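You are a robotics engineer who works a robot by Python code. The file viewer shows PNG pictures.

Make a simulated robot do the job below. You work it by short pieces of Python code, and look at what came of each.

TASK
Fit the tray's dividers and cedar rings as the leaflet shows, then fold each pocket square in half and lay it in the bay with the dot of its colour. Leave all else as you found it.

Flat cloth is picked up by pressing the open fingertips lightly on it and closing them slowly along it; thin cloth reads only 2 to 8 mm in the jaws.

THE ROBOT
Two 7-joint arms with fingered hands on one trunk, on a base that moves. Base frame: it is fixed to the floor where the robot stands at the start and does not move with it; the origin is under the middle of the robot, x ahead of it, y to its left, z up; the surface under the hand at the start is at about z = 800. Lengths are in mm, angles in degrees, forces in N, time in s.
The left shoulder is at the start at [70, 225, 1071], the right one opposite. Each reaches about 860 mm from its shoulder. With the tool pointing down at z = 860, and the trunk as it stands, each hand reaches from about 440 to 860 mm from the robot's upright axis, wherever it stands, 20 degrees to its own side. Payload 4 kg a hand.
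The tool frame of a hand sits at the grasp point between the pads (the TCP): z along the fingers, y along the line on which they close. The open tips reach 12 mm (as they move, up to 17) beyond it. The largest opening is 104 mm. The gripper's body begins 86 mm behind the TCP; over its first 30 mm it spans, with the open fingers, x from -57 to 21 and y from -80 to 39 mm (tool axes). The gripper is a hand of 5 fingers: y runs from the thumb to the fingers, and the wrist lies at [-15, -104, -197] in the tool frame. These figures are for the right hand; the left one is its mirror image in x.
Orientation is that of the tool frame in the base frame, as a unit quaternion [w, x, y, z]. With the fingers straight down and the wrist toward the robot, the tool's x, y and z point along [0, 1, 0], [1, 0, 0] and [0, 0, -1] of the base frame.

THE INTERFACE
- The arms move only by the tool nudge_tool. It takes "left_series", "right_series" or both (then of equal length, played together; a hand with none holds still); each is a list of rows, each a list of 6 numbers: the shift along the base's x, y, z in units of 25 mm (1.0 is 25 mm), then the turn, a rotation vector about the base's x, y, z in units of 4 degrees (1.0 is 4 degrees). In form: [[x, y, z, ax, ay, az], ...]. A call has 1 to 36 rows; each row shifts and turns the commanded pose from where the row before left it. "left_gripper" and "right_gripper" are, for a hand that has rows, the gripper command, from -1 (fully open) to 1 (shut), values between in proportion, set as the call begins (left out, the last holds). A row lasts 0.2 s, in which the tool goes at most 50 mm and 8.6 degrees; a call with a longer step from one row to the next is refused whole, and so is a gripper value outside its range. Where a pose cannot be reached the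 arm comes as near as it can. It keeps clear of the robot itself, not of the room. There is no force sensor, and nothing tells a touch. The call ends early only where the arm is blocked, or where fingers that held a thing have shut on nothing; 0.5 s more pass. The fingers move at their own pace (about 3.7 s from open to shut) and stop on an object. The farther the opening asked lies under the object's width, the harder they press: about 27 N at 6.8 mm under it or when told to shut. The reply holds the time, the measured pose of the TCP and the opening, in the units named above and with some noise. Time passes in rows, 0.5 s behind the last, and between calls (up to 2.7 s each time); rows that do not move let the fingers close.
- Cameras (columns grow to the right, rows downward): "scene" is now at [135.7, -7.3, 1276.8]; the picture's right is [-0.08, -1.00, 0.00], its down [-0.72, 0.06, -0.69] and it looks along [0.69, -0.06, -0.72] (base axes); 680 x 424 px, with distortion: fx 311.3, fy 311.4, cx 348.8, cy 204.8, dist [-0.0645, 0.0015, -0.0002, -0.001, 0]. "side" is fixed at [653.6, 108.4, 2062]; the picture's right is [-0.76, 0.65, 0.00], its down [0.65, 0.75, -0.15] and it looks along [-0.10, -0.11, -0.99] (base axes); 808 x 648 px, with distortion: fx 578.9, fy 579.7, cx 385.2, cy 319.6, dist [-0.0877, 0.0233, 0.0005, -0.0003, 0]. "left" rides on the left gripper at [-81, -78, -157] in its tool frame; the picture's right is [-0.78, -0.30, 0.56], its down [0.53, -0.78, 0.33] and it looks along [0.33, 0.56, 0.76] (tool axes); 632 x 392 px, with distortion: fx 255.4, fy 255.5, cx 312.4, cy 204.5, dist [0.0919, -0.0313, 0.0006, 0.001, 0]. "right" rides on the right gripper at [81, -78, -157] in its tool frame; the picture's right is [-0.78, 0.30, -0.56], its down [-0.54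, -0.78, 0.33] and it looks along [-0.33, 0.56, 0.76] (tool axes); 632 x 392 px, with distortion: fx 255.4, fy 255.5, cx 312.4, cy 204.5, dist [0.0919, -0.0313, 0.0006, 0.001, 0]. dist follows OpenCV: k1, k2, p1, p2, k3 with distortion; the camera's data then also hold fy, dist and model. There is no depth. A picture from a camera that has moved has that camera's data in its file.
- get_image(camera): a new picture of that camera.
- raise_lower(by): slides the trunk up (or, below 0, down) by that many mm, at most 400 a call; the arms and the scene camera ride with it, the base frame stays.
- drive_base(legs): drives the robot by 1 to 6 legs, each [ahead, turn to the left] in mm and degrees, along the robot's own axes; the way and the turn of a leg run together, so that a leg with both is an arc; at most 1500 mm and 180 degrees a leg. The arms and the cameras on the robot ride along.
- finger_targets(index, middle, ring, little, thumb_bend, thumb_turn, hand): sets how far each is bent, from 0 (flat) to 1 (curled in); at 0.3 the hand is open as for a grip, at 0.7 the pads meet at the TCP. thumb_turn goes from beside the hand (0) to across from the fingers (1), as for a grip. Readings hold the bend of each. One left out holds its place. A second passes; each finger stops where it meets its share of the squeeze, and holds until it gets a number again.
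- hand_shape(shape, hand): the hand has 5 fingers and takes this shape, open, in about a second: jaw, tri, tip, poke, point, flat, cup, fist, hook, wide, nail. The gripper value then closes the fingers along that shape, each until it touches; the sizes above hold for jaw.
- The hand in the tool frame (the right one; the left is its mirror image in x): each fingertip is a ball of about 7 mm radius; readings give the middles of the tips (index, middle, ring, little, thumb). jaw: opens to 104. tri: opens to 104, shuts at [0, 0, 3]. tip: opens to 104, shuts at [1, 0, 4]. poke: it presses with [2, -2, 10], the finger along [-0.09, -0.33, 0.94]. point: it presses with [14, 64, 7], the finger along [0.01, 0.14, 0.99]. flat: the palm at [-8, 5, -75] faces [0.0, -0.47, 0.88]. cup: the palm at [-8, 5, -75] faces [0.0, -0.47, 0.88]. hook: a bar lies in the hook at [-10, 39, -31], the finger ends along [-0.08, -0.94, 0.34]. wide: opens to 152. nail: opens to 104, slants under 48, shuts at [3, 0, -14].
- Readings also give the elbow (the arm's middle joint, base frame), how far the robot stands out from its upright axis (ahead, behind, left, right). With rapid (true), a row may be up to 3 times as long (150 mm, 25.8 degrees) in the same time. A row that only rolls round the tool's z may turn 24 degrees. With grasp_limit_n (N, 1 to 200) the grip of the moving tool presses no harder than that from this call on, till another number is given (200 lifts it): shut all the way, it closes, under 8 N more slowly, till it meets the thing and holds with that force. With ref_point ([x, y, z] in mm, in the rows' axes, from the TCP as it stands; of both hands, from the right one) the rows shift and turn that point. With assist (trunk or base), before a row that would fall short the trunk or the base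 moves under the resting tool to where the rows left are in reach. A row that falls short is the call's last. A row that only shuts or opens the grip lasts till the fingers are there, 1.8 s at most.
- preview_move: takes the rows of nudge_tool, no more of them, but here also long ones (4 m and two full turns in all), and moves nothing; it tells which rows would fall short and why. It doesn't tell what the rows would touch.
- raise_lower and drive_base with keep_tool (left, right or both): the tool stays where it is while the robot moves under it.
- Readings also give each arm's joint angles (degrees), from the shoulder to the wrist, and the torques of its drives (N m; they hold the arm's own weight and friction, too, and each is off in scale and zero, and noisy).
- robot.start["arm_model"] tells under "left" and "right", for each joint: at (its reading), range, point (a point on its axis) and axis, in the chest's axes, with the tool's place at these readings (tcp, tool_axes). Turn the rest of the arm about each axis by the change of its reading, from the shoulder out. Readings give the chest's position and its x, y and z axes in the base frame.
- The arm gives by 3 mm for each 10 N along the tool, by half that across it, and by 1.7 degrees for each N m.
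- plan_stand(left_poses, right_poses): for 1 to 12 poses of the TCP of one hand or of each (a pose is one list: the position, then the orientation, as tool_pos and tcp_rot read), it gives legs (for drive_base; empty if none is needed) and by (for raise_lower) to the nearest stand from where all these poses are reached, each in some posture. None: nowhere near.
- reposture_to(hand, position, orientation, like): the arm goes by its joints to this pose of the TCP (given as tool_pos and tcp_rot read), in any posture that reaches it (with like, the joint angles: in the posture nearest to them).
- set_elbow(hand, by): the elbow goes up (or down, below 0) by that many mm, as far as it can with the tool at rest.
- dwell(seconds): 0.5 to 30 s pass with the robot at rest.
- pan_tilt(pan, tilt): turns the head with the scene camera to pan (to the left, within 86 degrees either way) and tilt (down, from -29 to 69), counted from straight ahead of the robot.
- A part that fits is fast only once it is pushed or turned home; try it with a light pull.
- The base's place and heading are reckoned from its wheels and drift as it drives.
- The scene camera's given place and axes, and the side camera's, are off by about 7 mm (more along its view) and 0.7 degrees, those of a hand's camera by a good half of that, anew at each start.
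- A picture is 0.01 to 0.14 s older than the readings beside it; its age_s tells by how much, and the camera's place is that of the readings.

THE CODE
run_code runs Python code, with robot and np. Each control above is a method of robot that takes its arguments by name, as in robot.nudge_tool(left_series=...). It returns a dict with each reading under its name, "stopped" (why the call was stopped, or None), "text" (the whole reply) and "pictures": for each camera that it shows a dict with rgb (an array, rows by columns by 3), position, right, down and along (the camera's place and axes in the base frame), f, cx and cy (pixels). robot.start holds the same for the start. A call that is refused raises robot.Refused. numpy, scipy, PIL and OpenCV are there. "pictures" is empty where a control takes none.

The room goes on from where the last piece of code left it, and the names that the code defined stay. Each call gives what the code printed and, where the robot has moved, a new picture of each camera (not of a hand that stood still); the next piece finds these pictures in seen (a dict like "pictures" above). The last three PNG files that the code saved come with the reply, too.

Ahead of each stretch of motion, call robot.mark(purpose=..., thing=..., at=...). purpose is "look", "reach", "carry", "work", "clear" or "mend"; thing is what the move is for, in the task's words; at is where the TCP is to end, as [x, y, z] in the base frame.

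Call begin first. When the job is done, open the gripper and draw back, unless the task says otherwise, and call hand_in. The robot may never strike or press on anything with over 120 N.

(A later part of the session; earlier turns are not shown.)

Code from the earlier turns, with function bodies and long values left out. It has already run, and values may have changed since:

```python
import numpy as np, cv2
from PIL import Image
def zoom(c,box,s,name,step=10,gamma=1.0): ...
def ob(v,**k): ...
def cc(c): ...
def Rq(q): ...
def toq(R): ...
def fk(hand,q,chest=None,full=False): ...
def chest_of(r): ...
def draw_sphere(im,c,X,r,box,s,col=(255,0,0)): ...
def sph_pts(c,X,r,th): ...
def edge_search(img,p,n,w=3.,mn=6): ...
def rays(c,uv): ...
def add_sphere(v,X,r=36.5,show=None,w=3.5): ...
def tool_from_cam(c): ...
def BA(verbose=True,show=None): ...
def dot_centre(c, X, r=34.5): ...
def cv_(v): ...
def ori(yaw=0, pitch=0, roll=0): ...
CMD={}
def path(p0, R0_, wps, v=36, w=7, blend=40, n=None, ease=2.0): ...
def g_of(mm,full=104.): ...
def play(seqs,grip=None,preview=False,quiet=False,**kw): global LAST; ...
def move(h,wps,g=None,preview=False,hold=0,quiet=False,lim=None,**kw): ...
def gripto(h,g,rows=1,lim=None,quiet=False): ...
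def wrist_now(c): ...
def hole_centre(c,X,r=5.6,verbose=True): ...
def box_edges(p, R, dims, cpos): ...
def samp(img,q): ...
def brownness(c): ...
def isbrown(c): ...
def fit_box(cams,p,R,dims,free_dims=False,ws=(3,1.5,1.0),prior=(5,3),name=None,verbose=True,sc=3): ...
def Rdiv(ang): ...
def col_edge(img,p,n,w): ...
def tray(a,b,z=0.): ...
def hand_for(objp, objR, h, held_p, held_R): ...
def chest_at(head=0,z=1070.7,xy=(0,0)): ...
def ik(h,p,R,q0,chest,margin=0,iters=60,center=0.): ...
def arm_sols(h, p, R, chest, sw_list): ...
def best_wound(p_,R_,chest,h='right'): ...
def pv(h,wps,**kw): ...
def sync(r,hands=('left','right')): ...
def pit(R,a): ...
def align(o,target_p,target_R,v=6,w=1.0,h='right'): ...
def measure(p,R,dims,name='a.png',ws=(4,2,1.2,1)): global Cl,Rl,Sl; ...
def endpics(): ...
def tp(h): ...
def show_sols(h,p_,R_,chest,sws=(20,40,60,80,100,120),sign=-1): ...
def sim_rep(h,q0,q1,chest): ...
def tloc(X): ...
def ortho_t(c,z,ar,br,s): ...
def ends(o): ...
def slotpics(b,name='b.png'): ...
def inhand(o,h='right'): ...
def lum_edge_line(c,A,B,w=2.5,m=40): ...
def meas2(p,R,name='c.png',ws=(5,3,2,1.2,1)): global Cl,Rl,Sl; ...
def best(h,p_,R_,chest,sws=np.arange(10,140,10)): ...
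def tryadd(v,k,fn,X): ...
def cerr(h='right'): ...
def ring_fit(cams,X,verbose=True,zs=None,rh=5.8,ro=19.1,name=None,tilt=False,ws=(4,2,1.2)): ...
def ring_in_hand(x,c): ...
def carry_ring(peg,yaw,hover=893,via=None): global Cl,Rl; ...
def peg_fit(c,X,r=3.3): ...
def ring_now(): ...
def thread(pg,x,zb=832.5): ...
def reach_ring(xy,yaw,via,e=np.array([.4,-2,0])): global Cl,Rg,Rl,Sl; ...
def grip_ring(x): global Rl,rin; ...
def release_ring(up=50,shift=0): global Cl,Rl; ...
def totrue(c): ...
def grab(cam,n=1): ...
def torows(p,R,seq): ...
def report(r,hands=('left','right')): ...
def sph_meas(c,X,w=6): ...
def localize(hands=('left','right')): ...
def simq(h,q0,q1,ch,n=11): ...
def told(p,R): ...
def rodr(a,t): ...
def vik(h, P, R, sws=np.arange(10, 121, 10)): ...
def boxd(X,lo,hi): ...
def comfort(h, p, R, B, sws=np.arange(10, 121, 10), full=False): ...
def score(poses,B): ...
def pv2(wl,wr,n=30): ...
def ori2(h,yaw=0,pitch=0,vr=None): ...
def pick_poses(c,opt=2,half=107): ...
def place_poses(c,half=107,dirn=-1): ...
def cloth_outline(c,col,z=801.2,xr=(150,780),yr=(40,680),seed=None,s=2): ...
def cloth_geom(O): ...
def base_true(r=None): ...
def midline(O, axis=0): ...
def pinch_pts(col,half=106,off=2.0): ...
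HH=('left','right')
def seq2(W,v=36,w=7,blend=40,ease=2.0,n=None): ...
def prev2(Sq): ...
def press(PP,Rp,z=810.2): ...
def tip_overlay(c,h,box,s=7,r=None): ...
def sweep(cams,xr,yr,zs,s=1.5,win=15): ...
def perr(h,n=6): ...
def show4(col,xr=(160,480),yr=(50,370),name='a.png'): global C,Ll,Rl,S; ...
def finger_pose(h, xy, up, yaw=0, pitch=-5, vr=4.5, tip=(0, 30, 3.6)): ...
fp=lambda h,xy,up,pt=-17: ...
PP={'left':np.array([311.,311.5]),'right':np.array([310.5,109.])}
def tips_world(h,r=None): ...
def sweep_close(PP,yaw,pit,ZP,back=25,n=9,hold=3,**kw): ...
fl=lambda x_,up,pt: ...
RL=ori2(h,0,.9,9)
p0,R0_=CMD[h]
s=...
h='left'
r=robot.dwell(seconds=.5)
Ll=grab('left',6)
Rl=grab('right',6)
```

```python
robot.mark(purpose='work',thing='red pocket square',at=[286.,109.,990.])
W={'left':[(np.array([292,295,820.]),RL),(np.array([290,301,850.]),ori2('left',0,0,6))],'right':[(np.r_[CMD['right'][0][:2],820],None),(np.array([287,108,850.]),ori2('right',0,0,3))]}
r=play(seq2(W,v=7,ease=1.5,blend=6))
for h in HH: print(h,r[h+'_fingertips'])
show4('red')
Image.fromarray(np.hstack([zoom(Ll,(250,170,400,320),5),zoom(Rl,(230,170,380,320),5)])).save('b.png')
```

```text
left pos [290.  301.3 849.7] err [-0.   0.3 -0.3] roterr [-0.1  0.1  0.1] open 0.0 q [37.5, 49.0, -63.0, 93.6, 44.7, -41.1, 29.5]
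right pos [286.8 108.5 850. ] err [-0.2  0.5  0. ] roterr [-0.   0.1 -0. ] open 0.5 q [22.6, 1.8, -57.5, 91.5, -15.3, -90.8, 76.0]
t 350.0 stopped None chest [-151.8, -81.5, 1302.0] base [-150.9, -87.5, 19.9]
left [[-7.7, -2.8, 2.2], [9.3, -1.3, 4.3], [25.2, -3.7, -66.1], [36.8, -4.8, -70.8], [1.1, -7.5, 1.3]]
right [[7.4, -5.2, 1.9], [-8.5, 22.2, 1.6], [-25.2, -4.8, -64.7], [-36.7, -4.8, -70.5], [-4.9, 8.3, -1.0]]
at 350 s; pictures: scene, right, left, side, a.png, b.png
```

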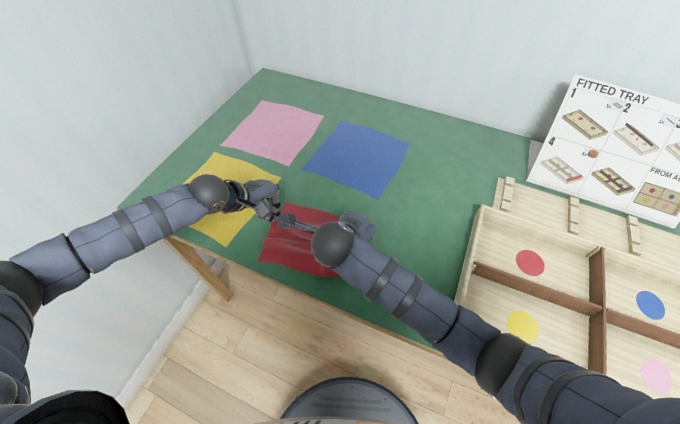

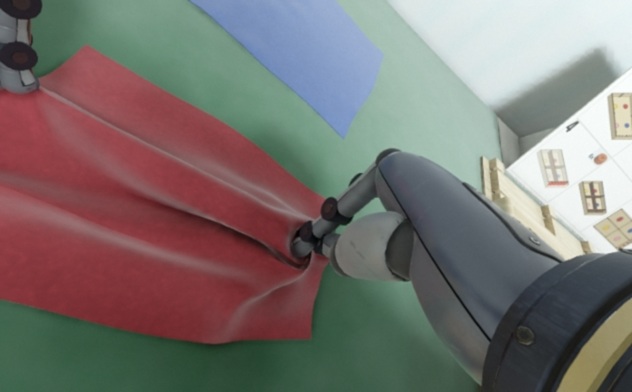

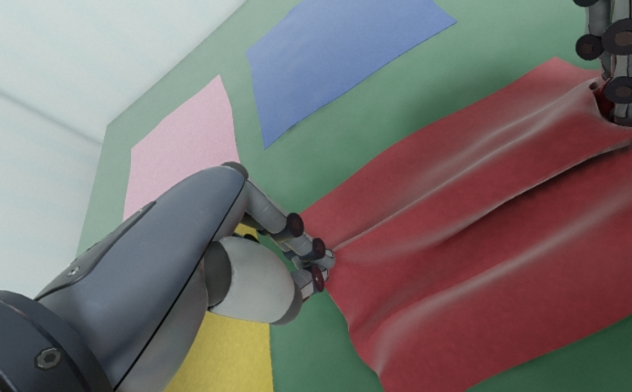

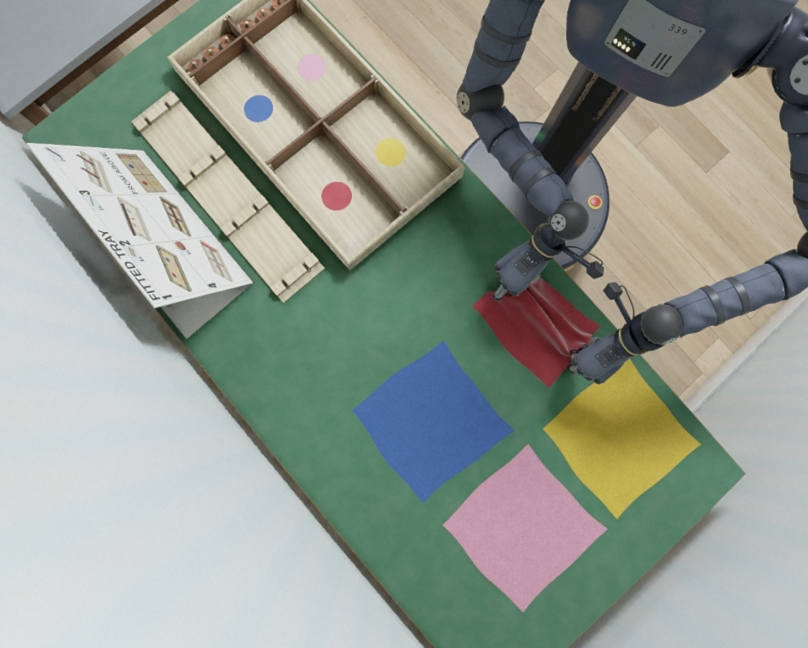

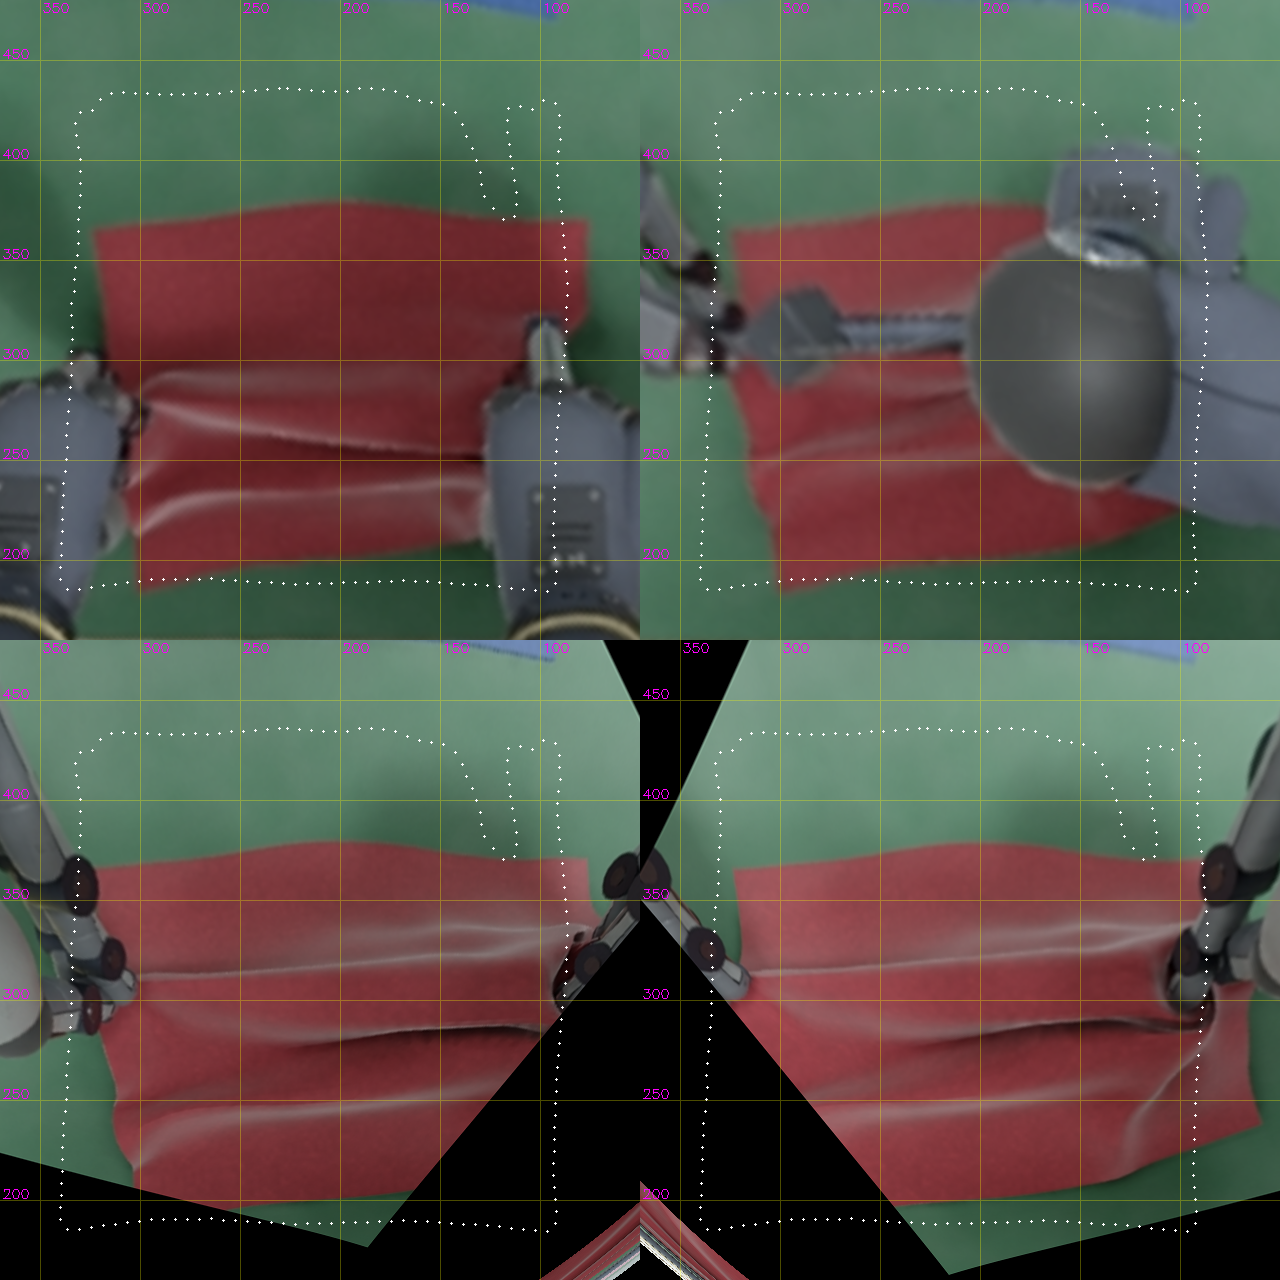

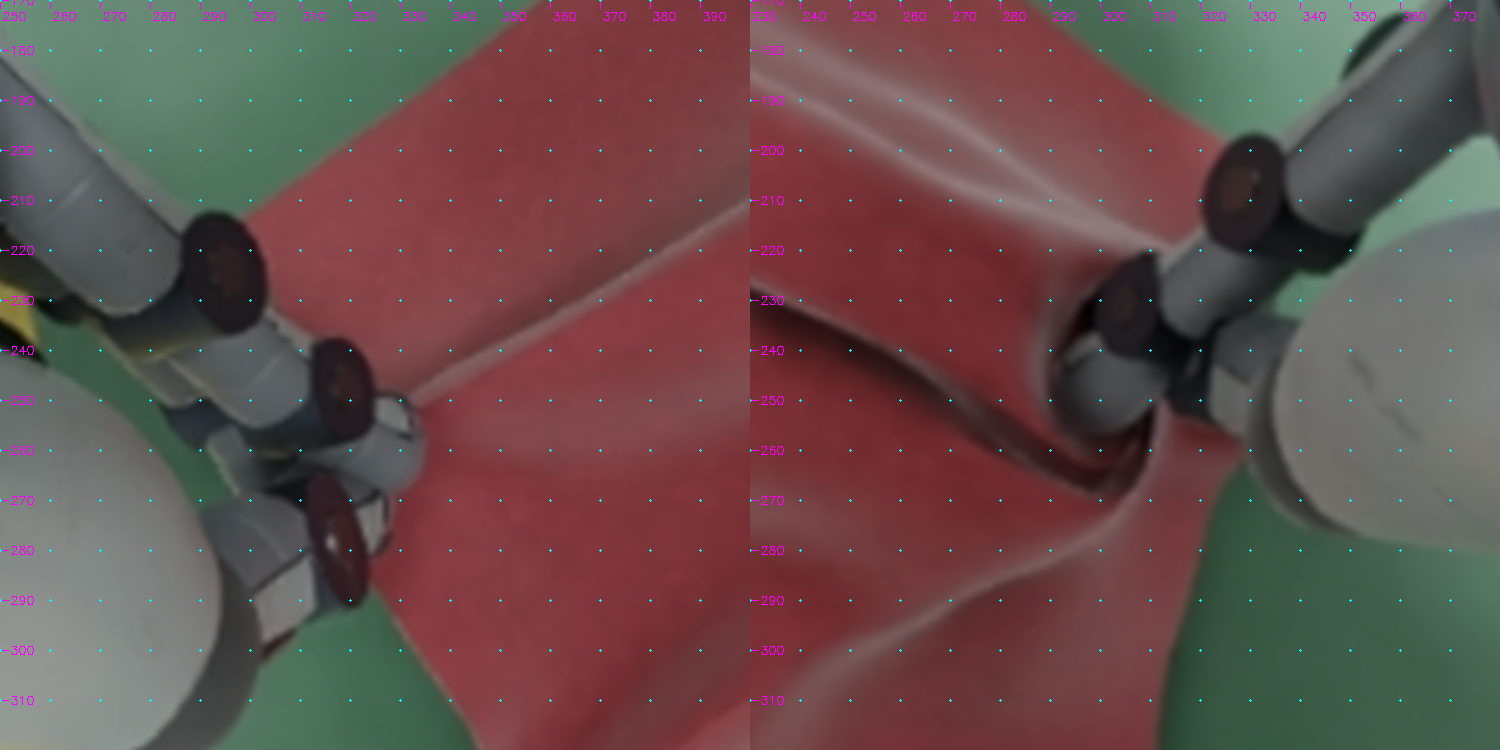

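```python
W={'left':[(np.array([292,305,900.]),ori2('left',0,0,4)),(np.array([295,307,1000.]),ori2('left',0,0,3))],'right':[(np.array([290,107,900.]),None),(np.array([295,106,1000.]),None)]}
Sq=seq2(W,v=20,ease=2); t=prev2(Sq); print(t); assert 'every row' in t[1]
r=play(Sq)
S=grab('side',8); C=grab('scene',8); Ll=grab('left',8); Rl=grab('right',8)
Image.fromarray(np.hstack([zoom(S,(470,230,640,400),5),zoom(C,(215,130,385,300),5)])).save('a.png')
Image.fromarray(np.vstack([zoom(Ll,(232,40,632,392),2),zoom(Rl,(0,40,400,392),2)])).save('b.png')
```

```text
(10, 'every row is in reach')
left pos [295.5 306.5 999.6] err [ 0.5 -0.5 -0.4] roterr [ 0.   0.1 -0. ] open 0.0 q [50.5, 55.2, -58.9, 108.5, 53.1, -60.2, 31.7]
right pos [ 294.8  106.8 1000.3] err [-0.2  0.8  0.3] roterr [-0.   0.1 -0. ] open 0.5 q [34.0, -1.1, -53.1, 106.1, -8.5, -113.0, 67.9]
t 352.6 stopped None chest [-151.8, -81.7, 1302.4] base [-150.9, -87.5, 19.9]
at 355 s; pictures: scene, right, left, side, a.png, b.png
```

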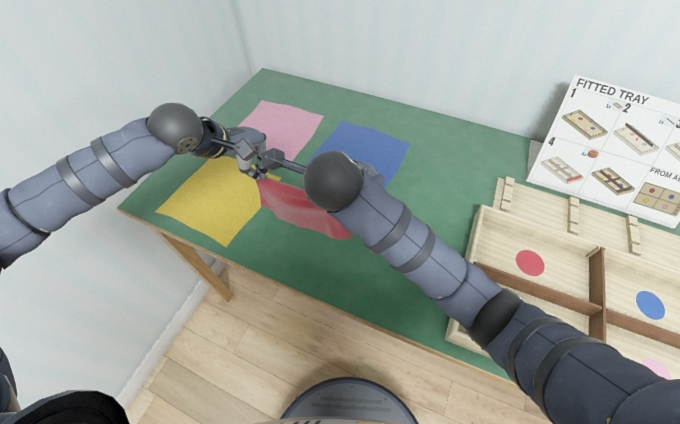

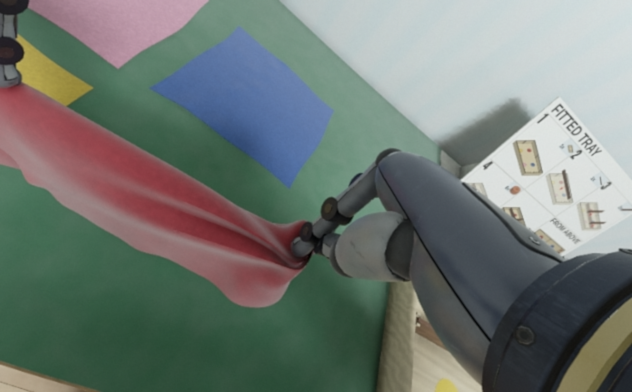

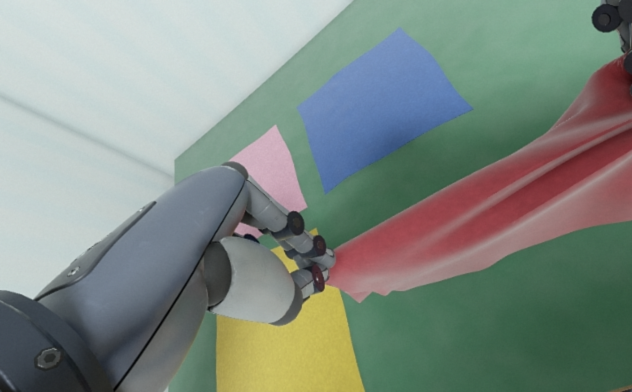

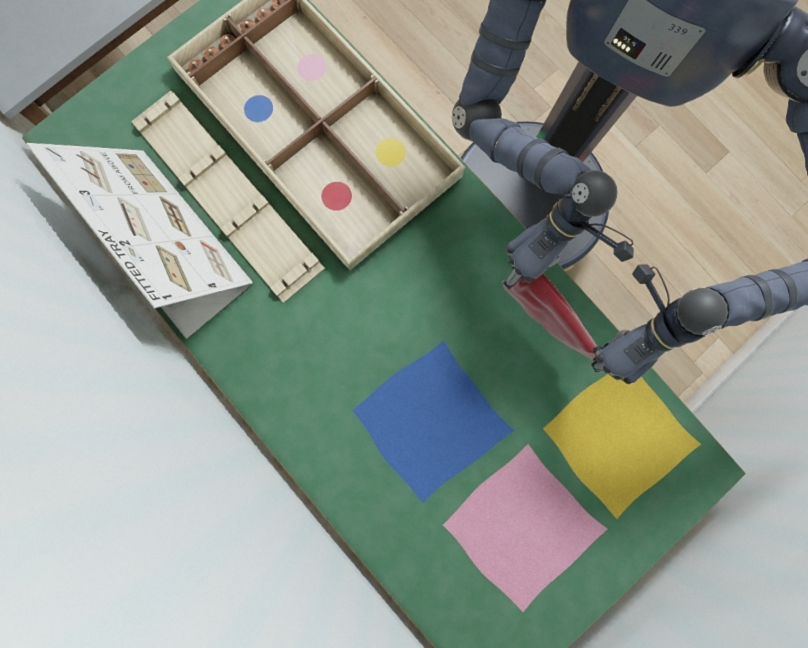

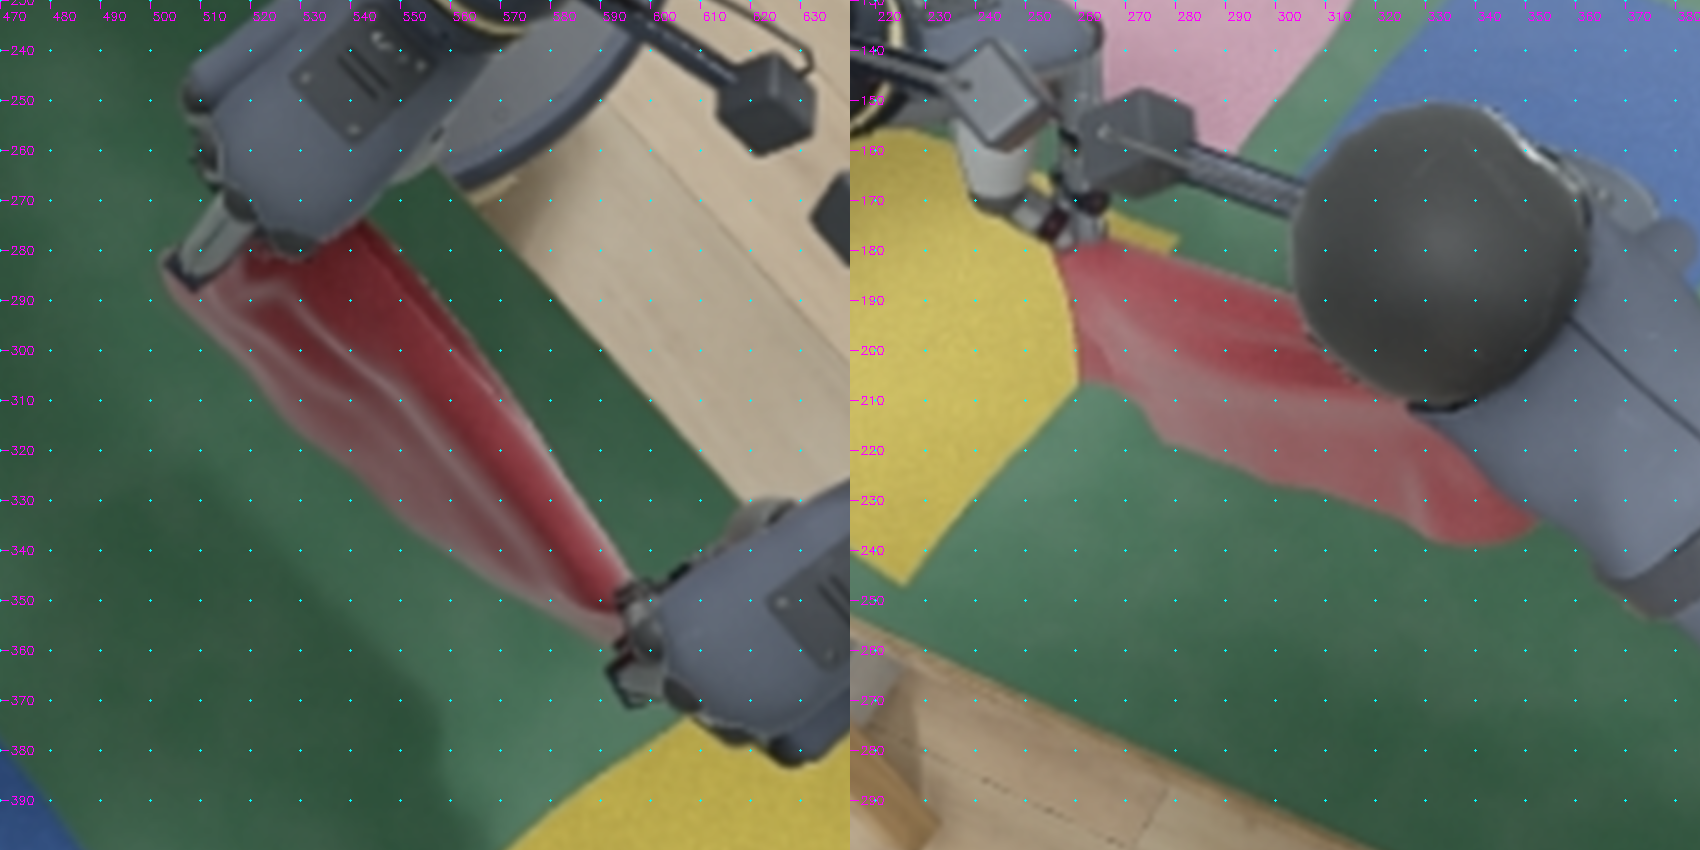

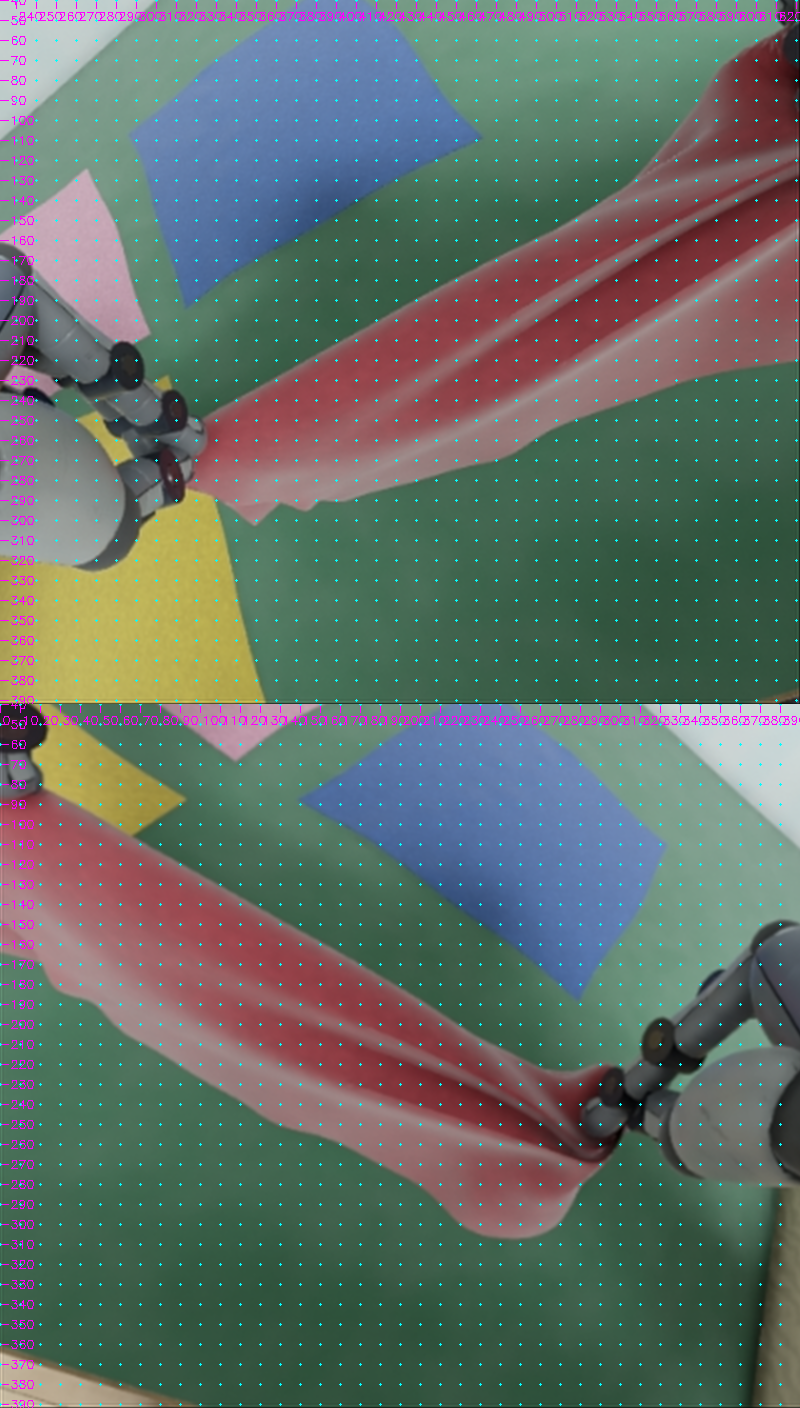

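```python
robot.mark(purpose='work',thing='red pocket square',at=[255.,106.,822.])
YY={'left':308.,'right':105.}
def lay_wp(h,pts,yaw=0,vr=3): return [(np.array([x_,YY[h],z_]),ori2(h,yaw,pt,vr)) for x_,z_,pt in pts]
S1=seq2({h:lay_wp(h,[(385,985,5),(404,955,8)]) for h in HH},v=22,ease=2)
S2={h:path(*S1[h][-1],lay_wp(h,[(365,905,10),(300,848,14),(258,822,16)]),v=13,ease=2,n=18) for h in HH}
Sq={h:S1[h]+S2[h] for h in HH}; t=prev2(Sq); print(t); assert 'every row' in t[1]
r=play(Sq)
show4('red')
```

```text
(26, 'every row is in reach')
left pos [258.5 308.  821.6] err [ 0.5 -0.  -0.4] roterr [-0.   0.2 -0.2] open 0.0 q [15.0, 50.7, -49.3, 97.6, 14.2, -22.9, 42.3]
right pos [257.7 106.  822.4] err [-0.3  1.   0.4] roterr [-0.1 -0.2 -0.1] open 0.5 q [17.7, 2.4, -69.7, 88.1, -35.7, -88.2, 89.3]
t 360.4 stopped None chest [-151.8, -81.9, 1302.2] base [-150.9, -87.5, 19.9]
at 360 s; pictures: scene, right, left, side, a.png
```

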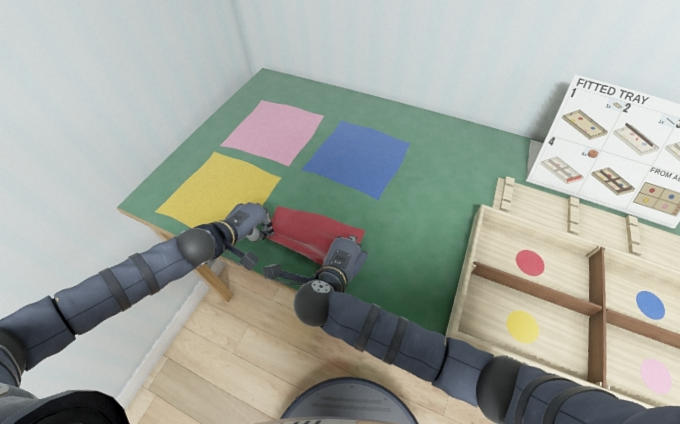

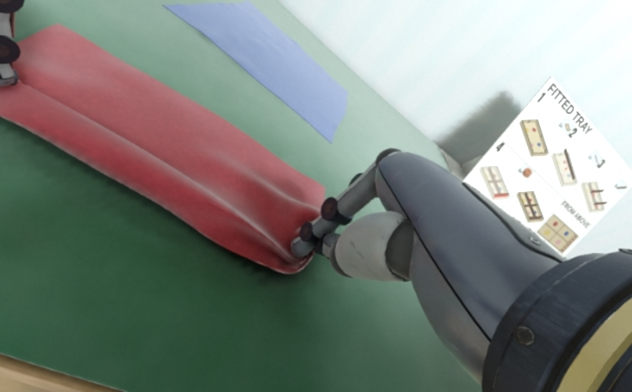

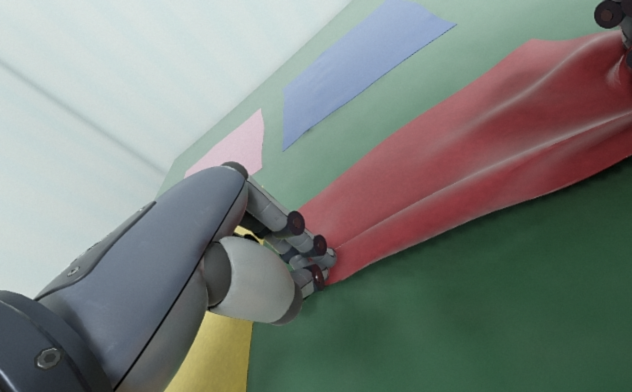

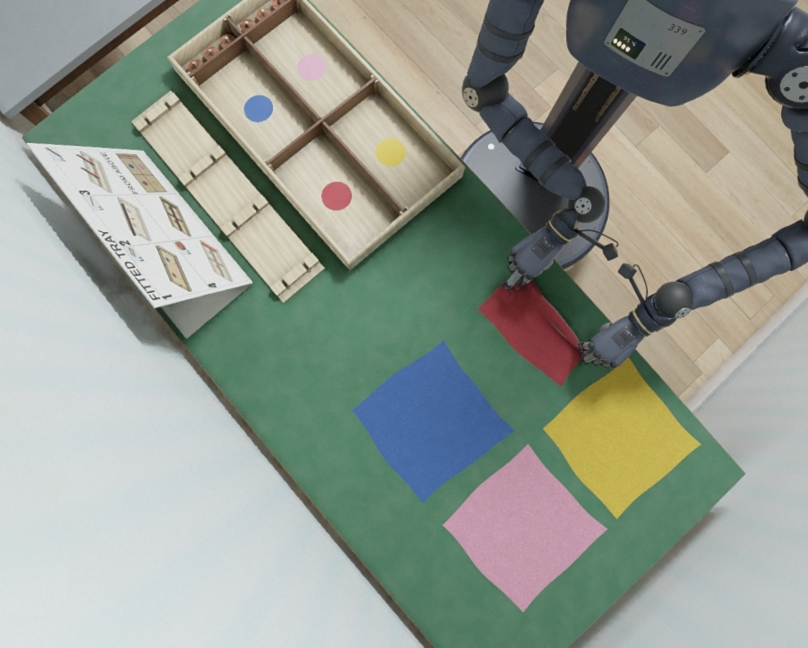

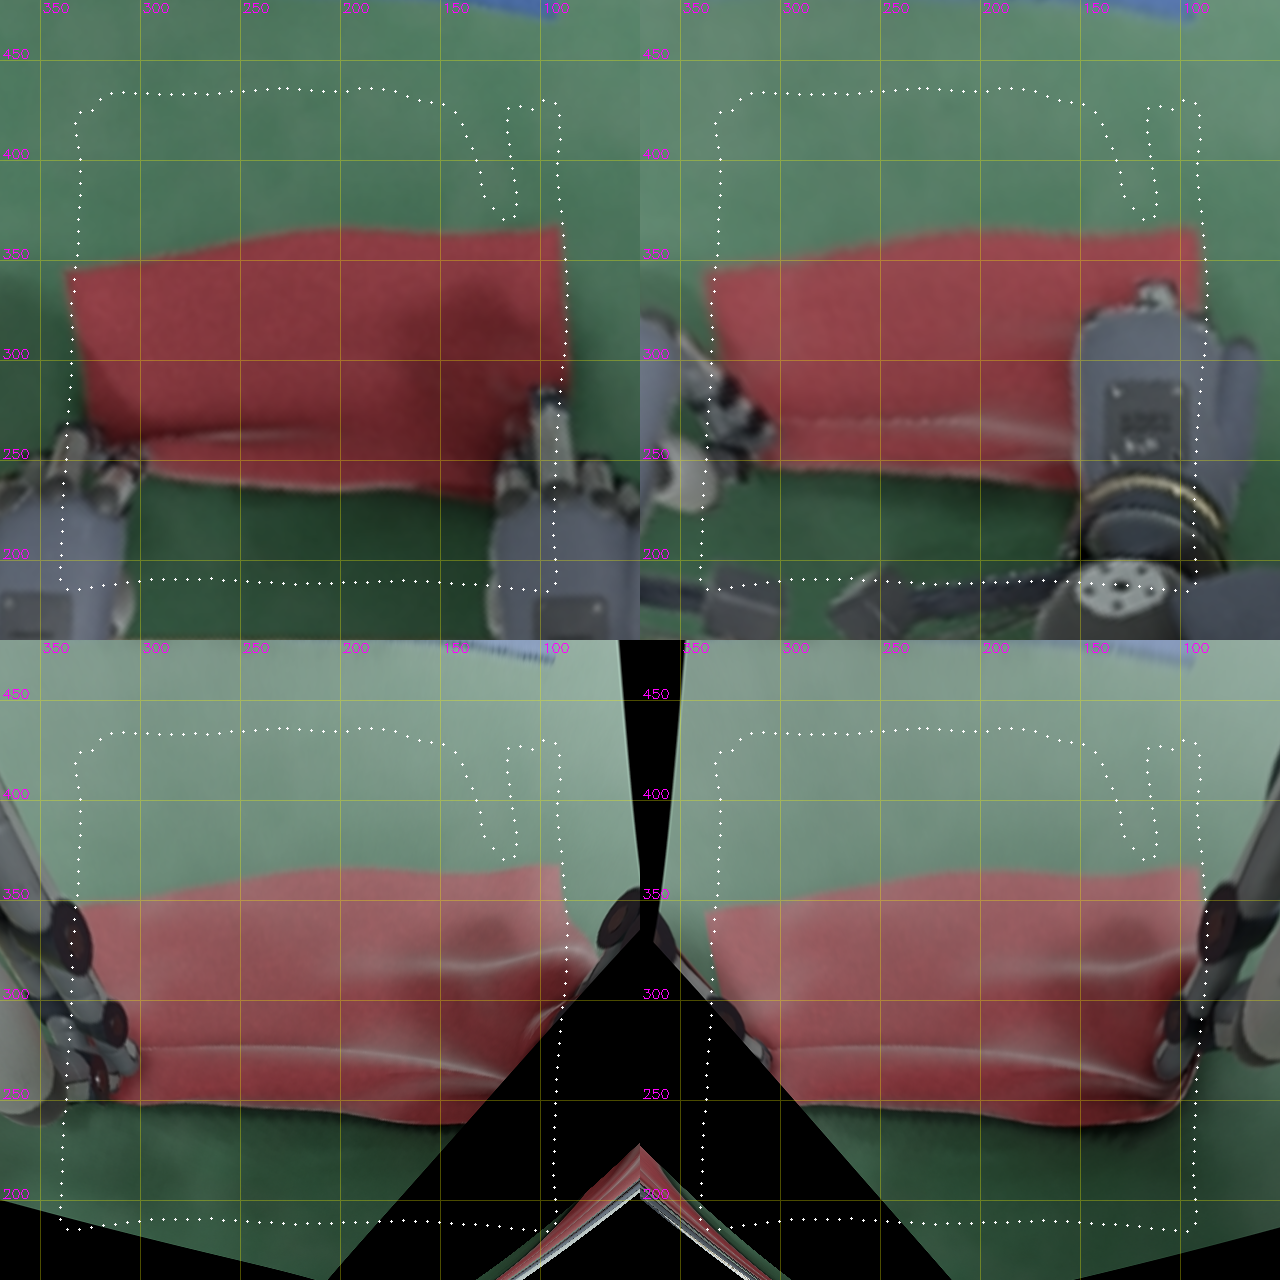

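```python
S=grab('side',16); C=grab('scene',16); Ll=grab('left',16); Rl=grab('right',16)
Image.fromarray(np.hstack([zoom(S,(470,265,610,405),6),zoom(C,(245,170,385,310),6)])).save('a.png')
Image.fromarray(np.vstack([zoom(Ll,(280,20,632,320),3),zoom(Rl,(0,0,352,300),3)])).save('b.png')
Z,Q=sweep([Ll,Rl],(200,420),(70,340),np.arange(796,835,.5),win=11)
im=cv2.applyColorMap(np.clip((Z-796)/30*255,0,255).astype(np.uint8),cv2.COLORMAP_TURBO)[...,::-1].copy(); im[Q<.3]=0
Image.fromarray(cv2.resize(im,None,fx=2.5,fy=2.5,interpolation=cv2.INTER_NEAREST)).save('c.png')
for y in (140,170,200,230,260,290):
    j=int((340-y)*1.5); print(y,[int(round(Z[int((420-x)*1.5),j]-800)) if Q[int((420-x)*1.5),j]>.3 else None for x in range(236,400,8)])
```

```text
140 [0, -4, -4, 18, 11, 4, 8, 8, 6, 2, 0, -4, -1, 0, 0, -2, 4, 0, 0, -2, 0]
170 [-4, 13, 12, 8, 6, -4, -4, 2, 3, 0, 2, -2, -3, 0, -1, -1, 7, 2, -4, 14, 10]
200 [-4, -4, -4, 8, 2, -4, -3, 2, 2, 2, 0, -2, 2, 0, 0, -2, -2, 7, -2, 26, 8]
230 [0, -4, -4, 10, 3, -2, -1, -4, 0, -1, 0, -1, 0, 0, -1, -2, -4, -4, 8, 2, -2]
260 [1, -4, -4, -4, 4, 0, 0, -4, -2, -1, -2, 0, -2, 0, -2, 10, 8, -4, None, None, 6]
290 [8, 1, -4, -4, 34, -2, -2, -4, 0, 0, -2, 0, 0, -1, 0, -3, -4, -4, -4, -4, -4]
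at 360 s; pictures: a.png, b.png, c.png
```

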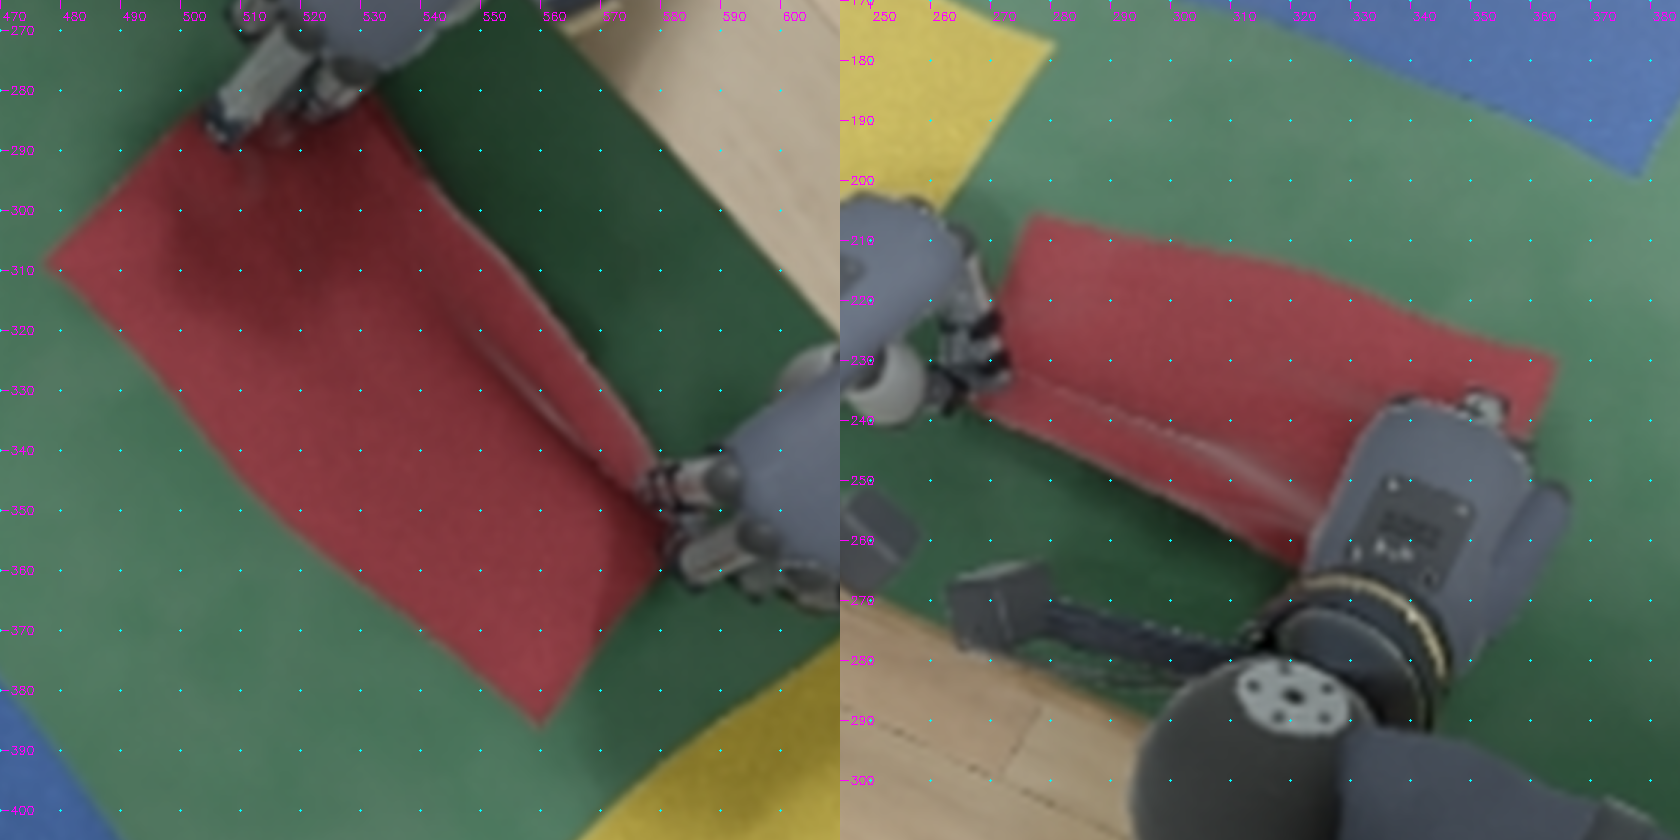

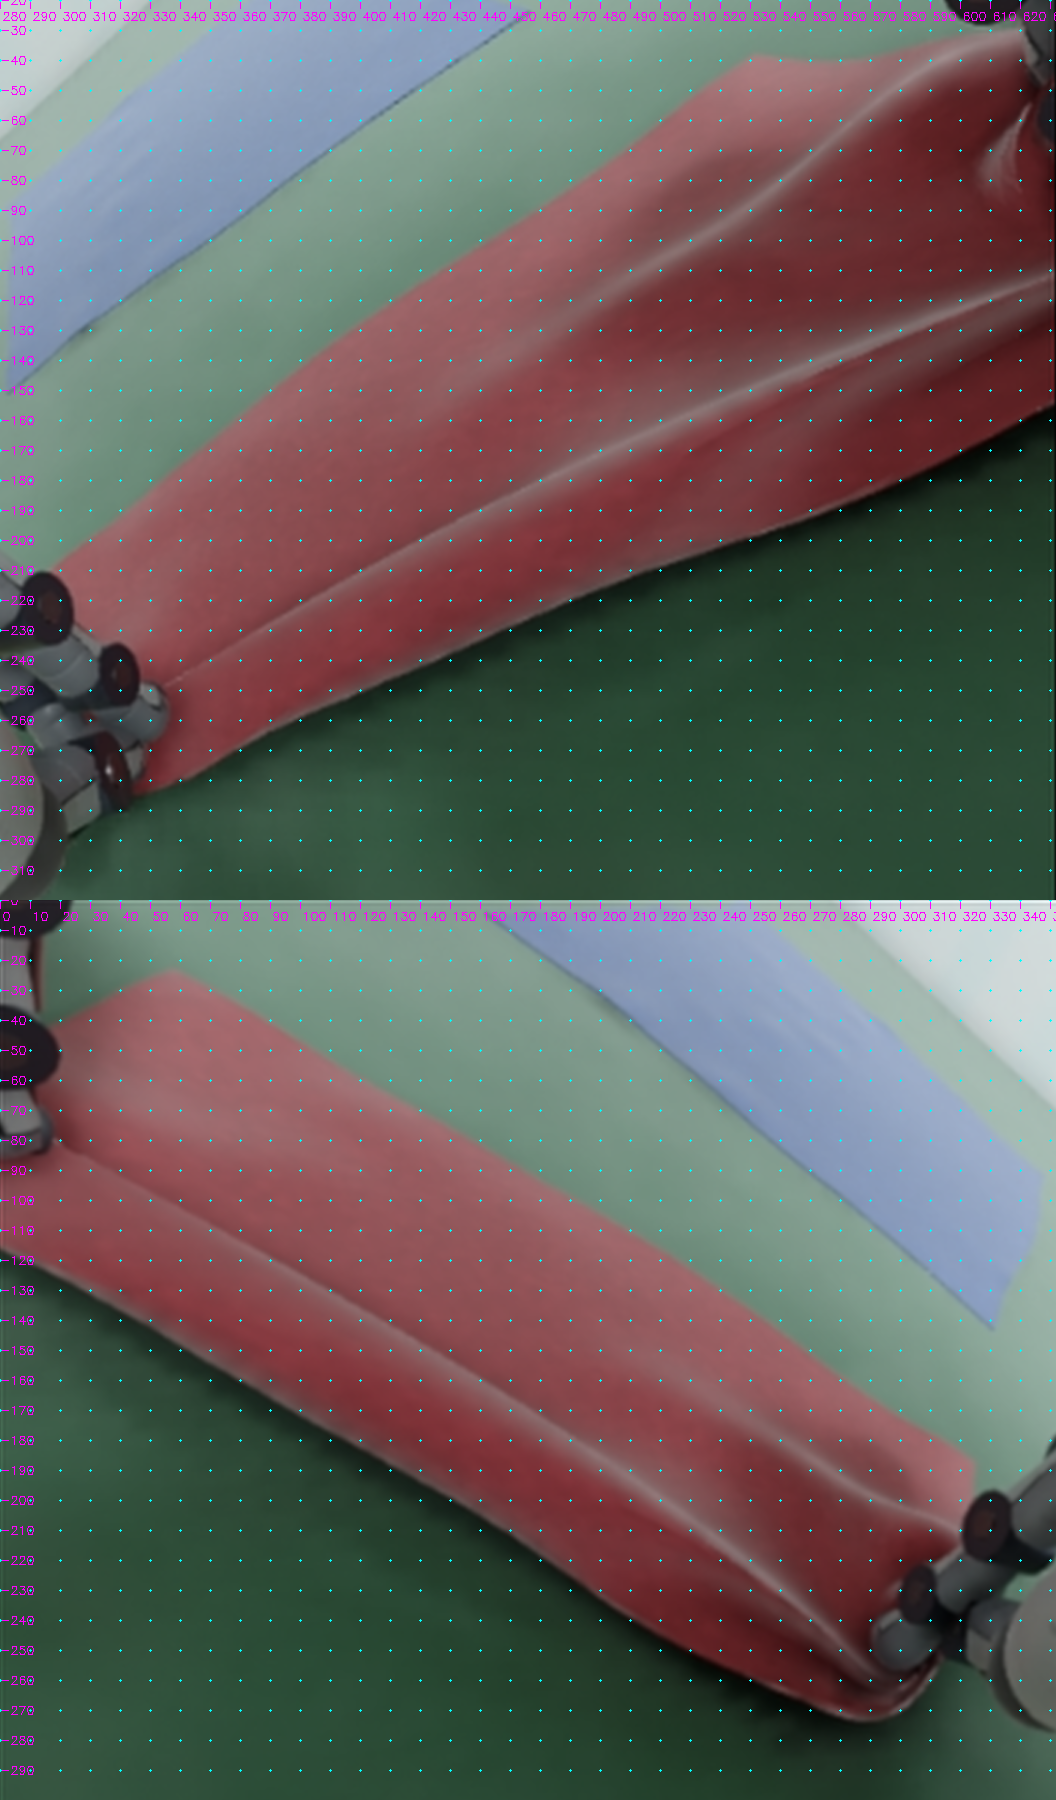

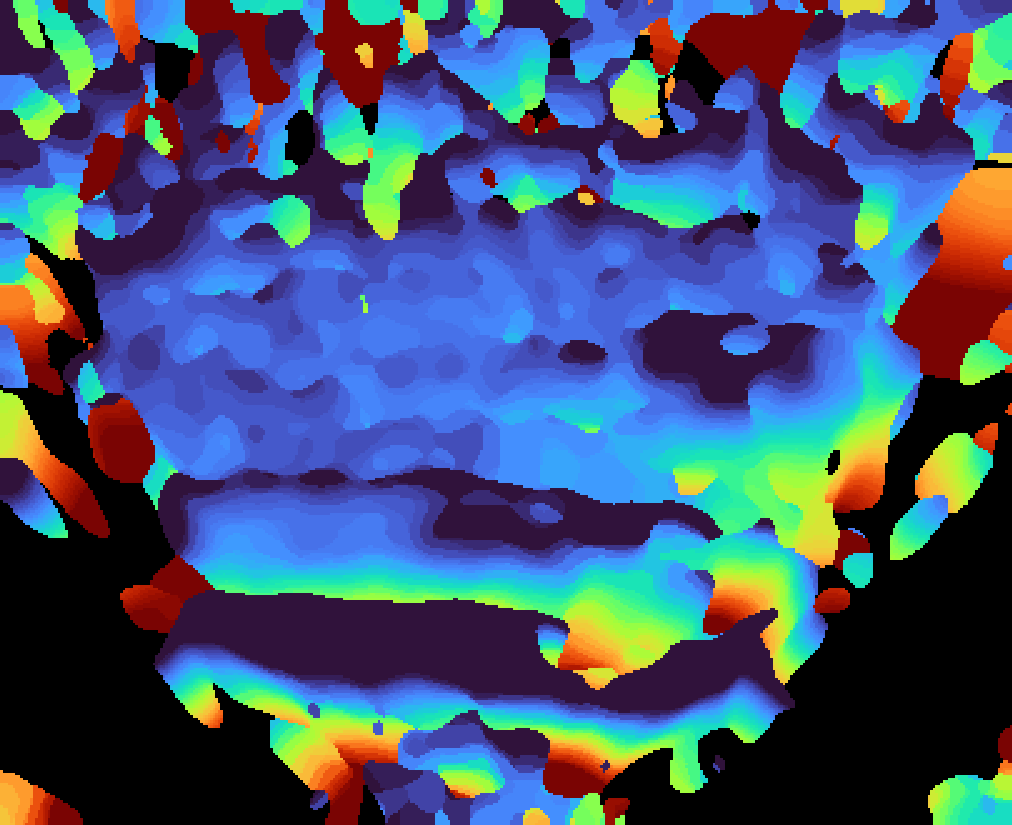

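```python
robot.mark(purpose='mend',thing='red pocket square',at=[192.,105.,824.])
Sq=seq2({h:lay_wp(h,[(192,824,4)]) for h in HH},v=9,ease=2); t=prev2(Sq); print(t); assert 'every row' in t[1]
r=play(Sq)
show4('red',xr=(130,450))
```

```text
(10, 'every row is in reach')
left pos [192.2 308.8 823. ] err [ 0.2  0.8 -1. ] roterr [-0.  -0.1 -0.1] open 0.0 q [15.8, 59.5, -53.9, 106.9, 24.3, -32.6, 40.9]
right pos [191.5 106.2 824.1] err [-0.5  1.2  0.1] roterr [-0.1 -0.1 -0. ] open 0.5 q [13.2, 0.7, -68.1, 95.0, -28.4, -94.0, 85.1]
t 362.9 stopped None chest [-152.0, -81.7, 1302.2] base [-150.9, -87.5, 19.9]
at 363 s; pictures: scene, right, left, side, a.png
```

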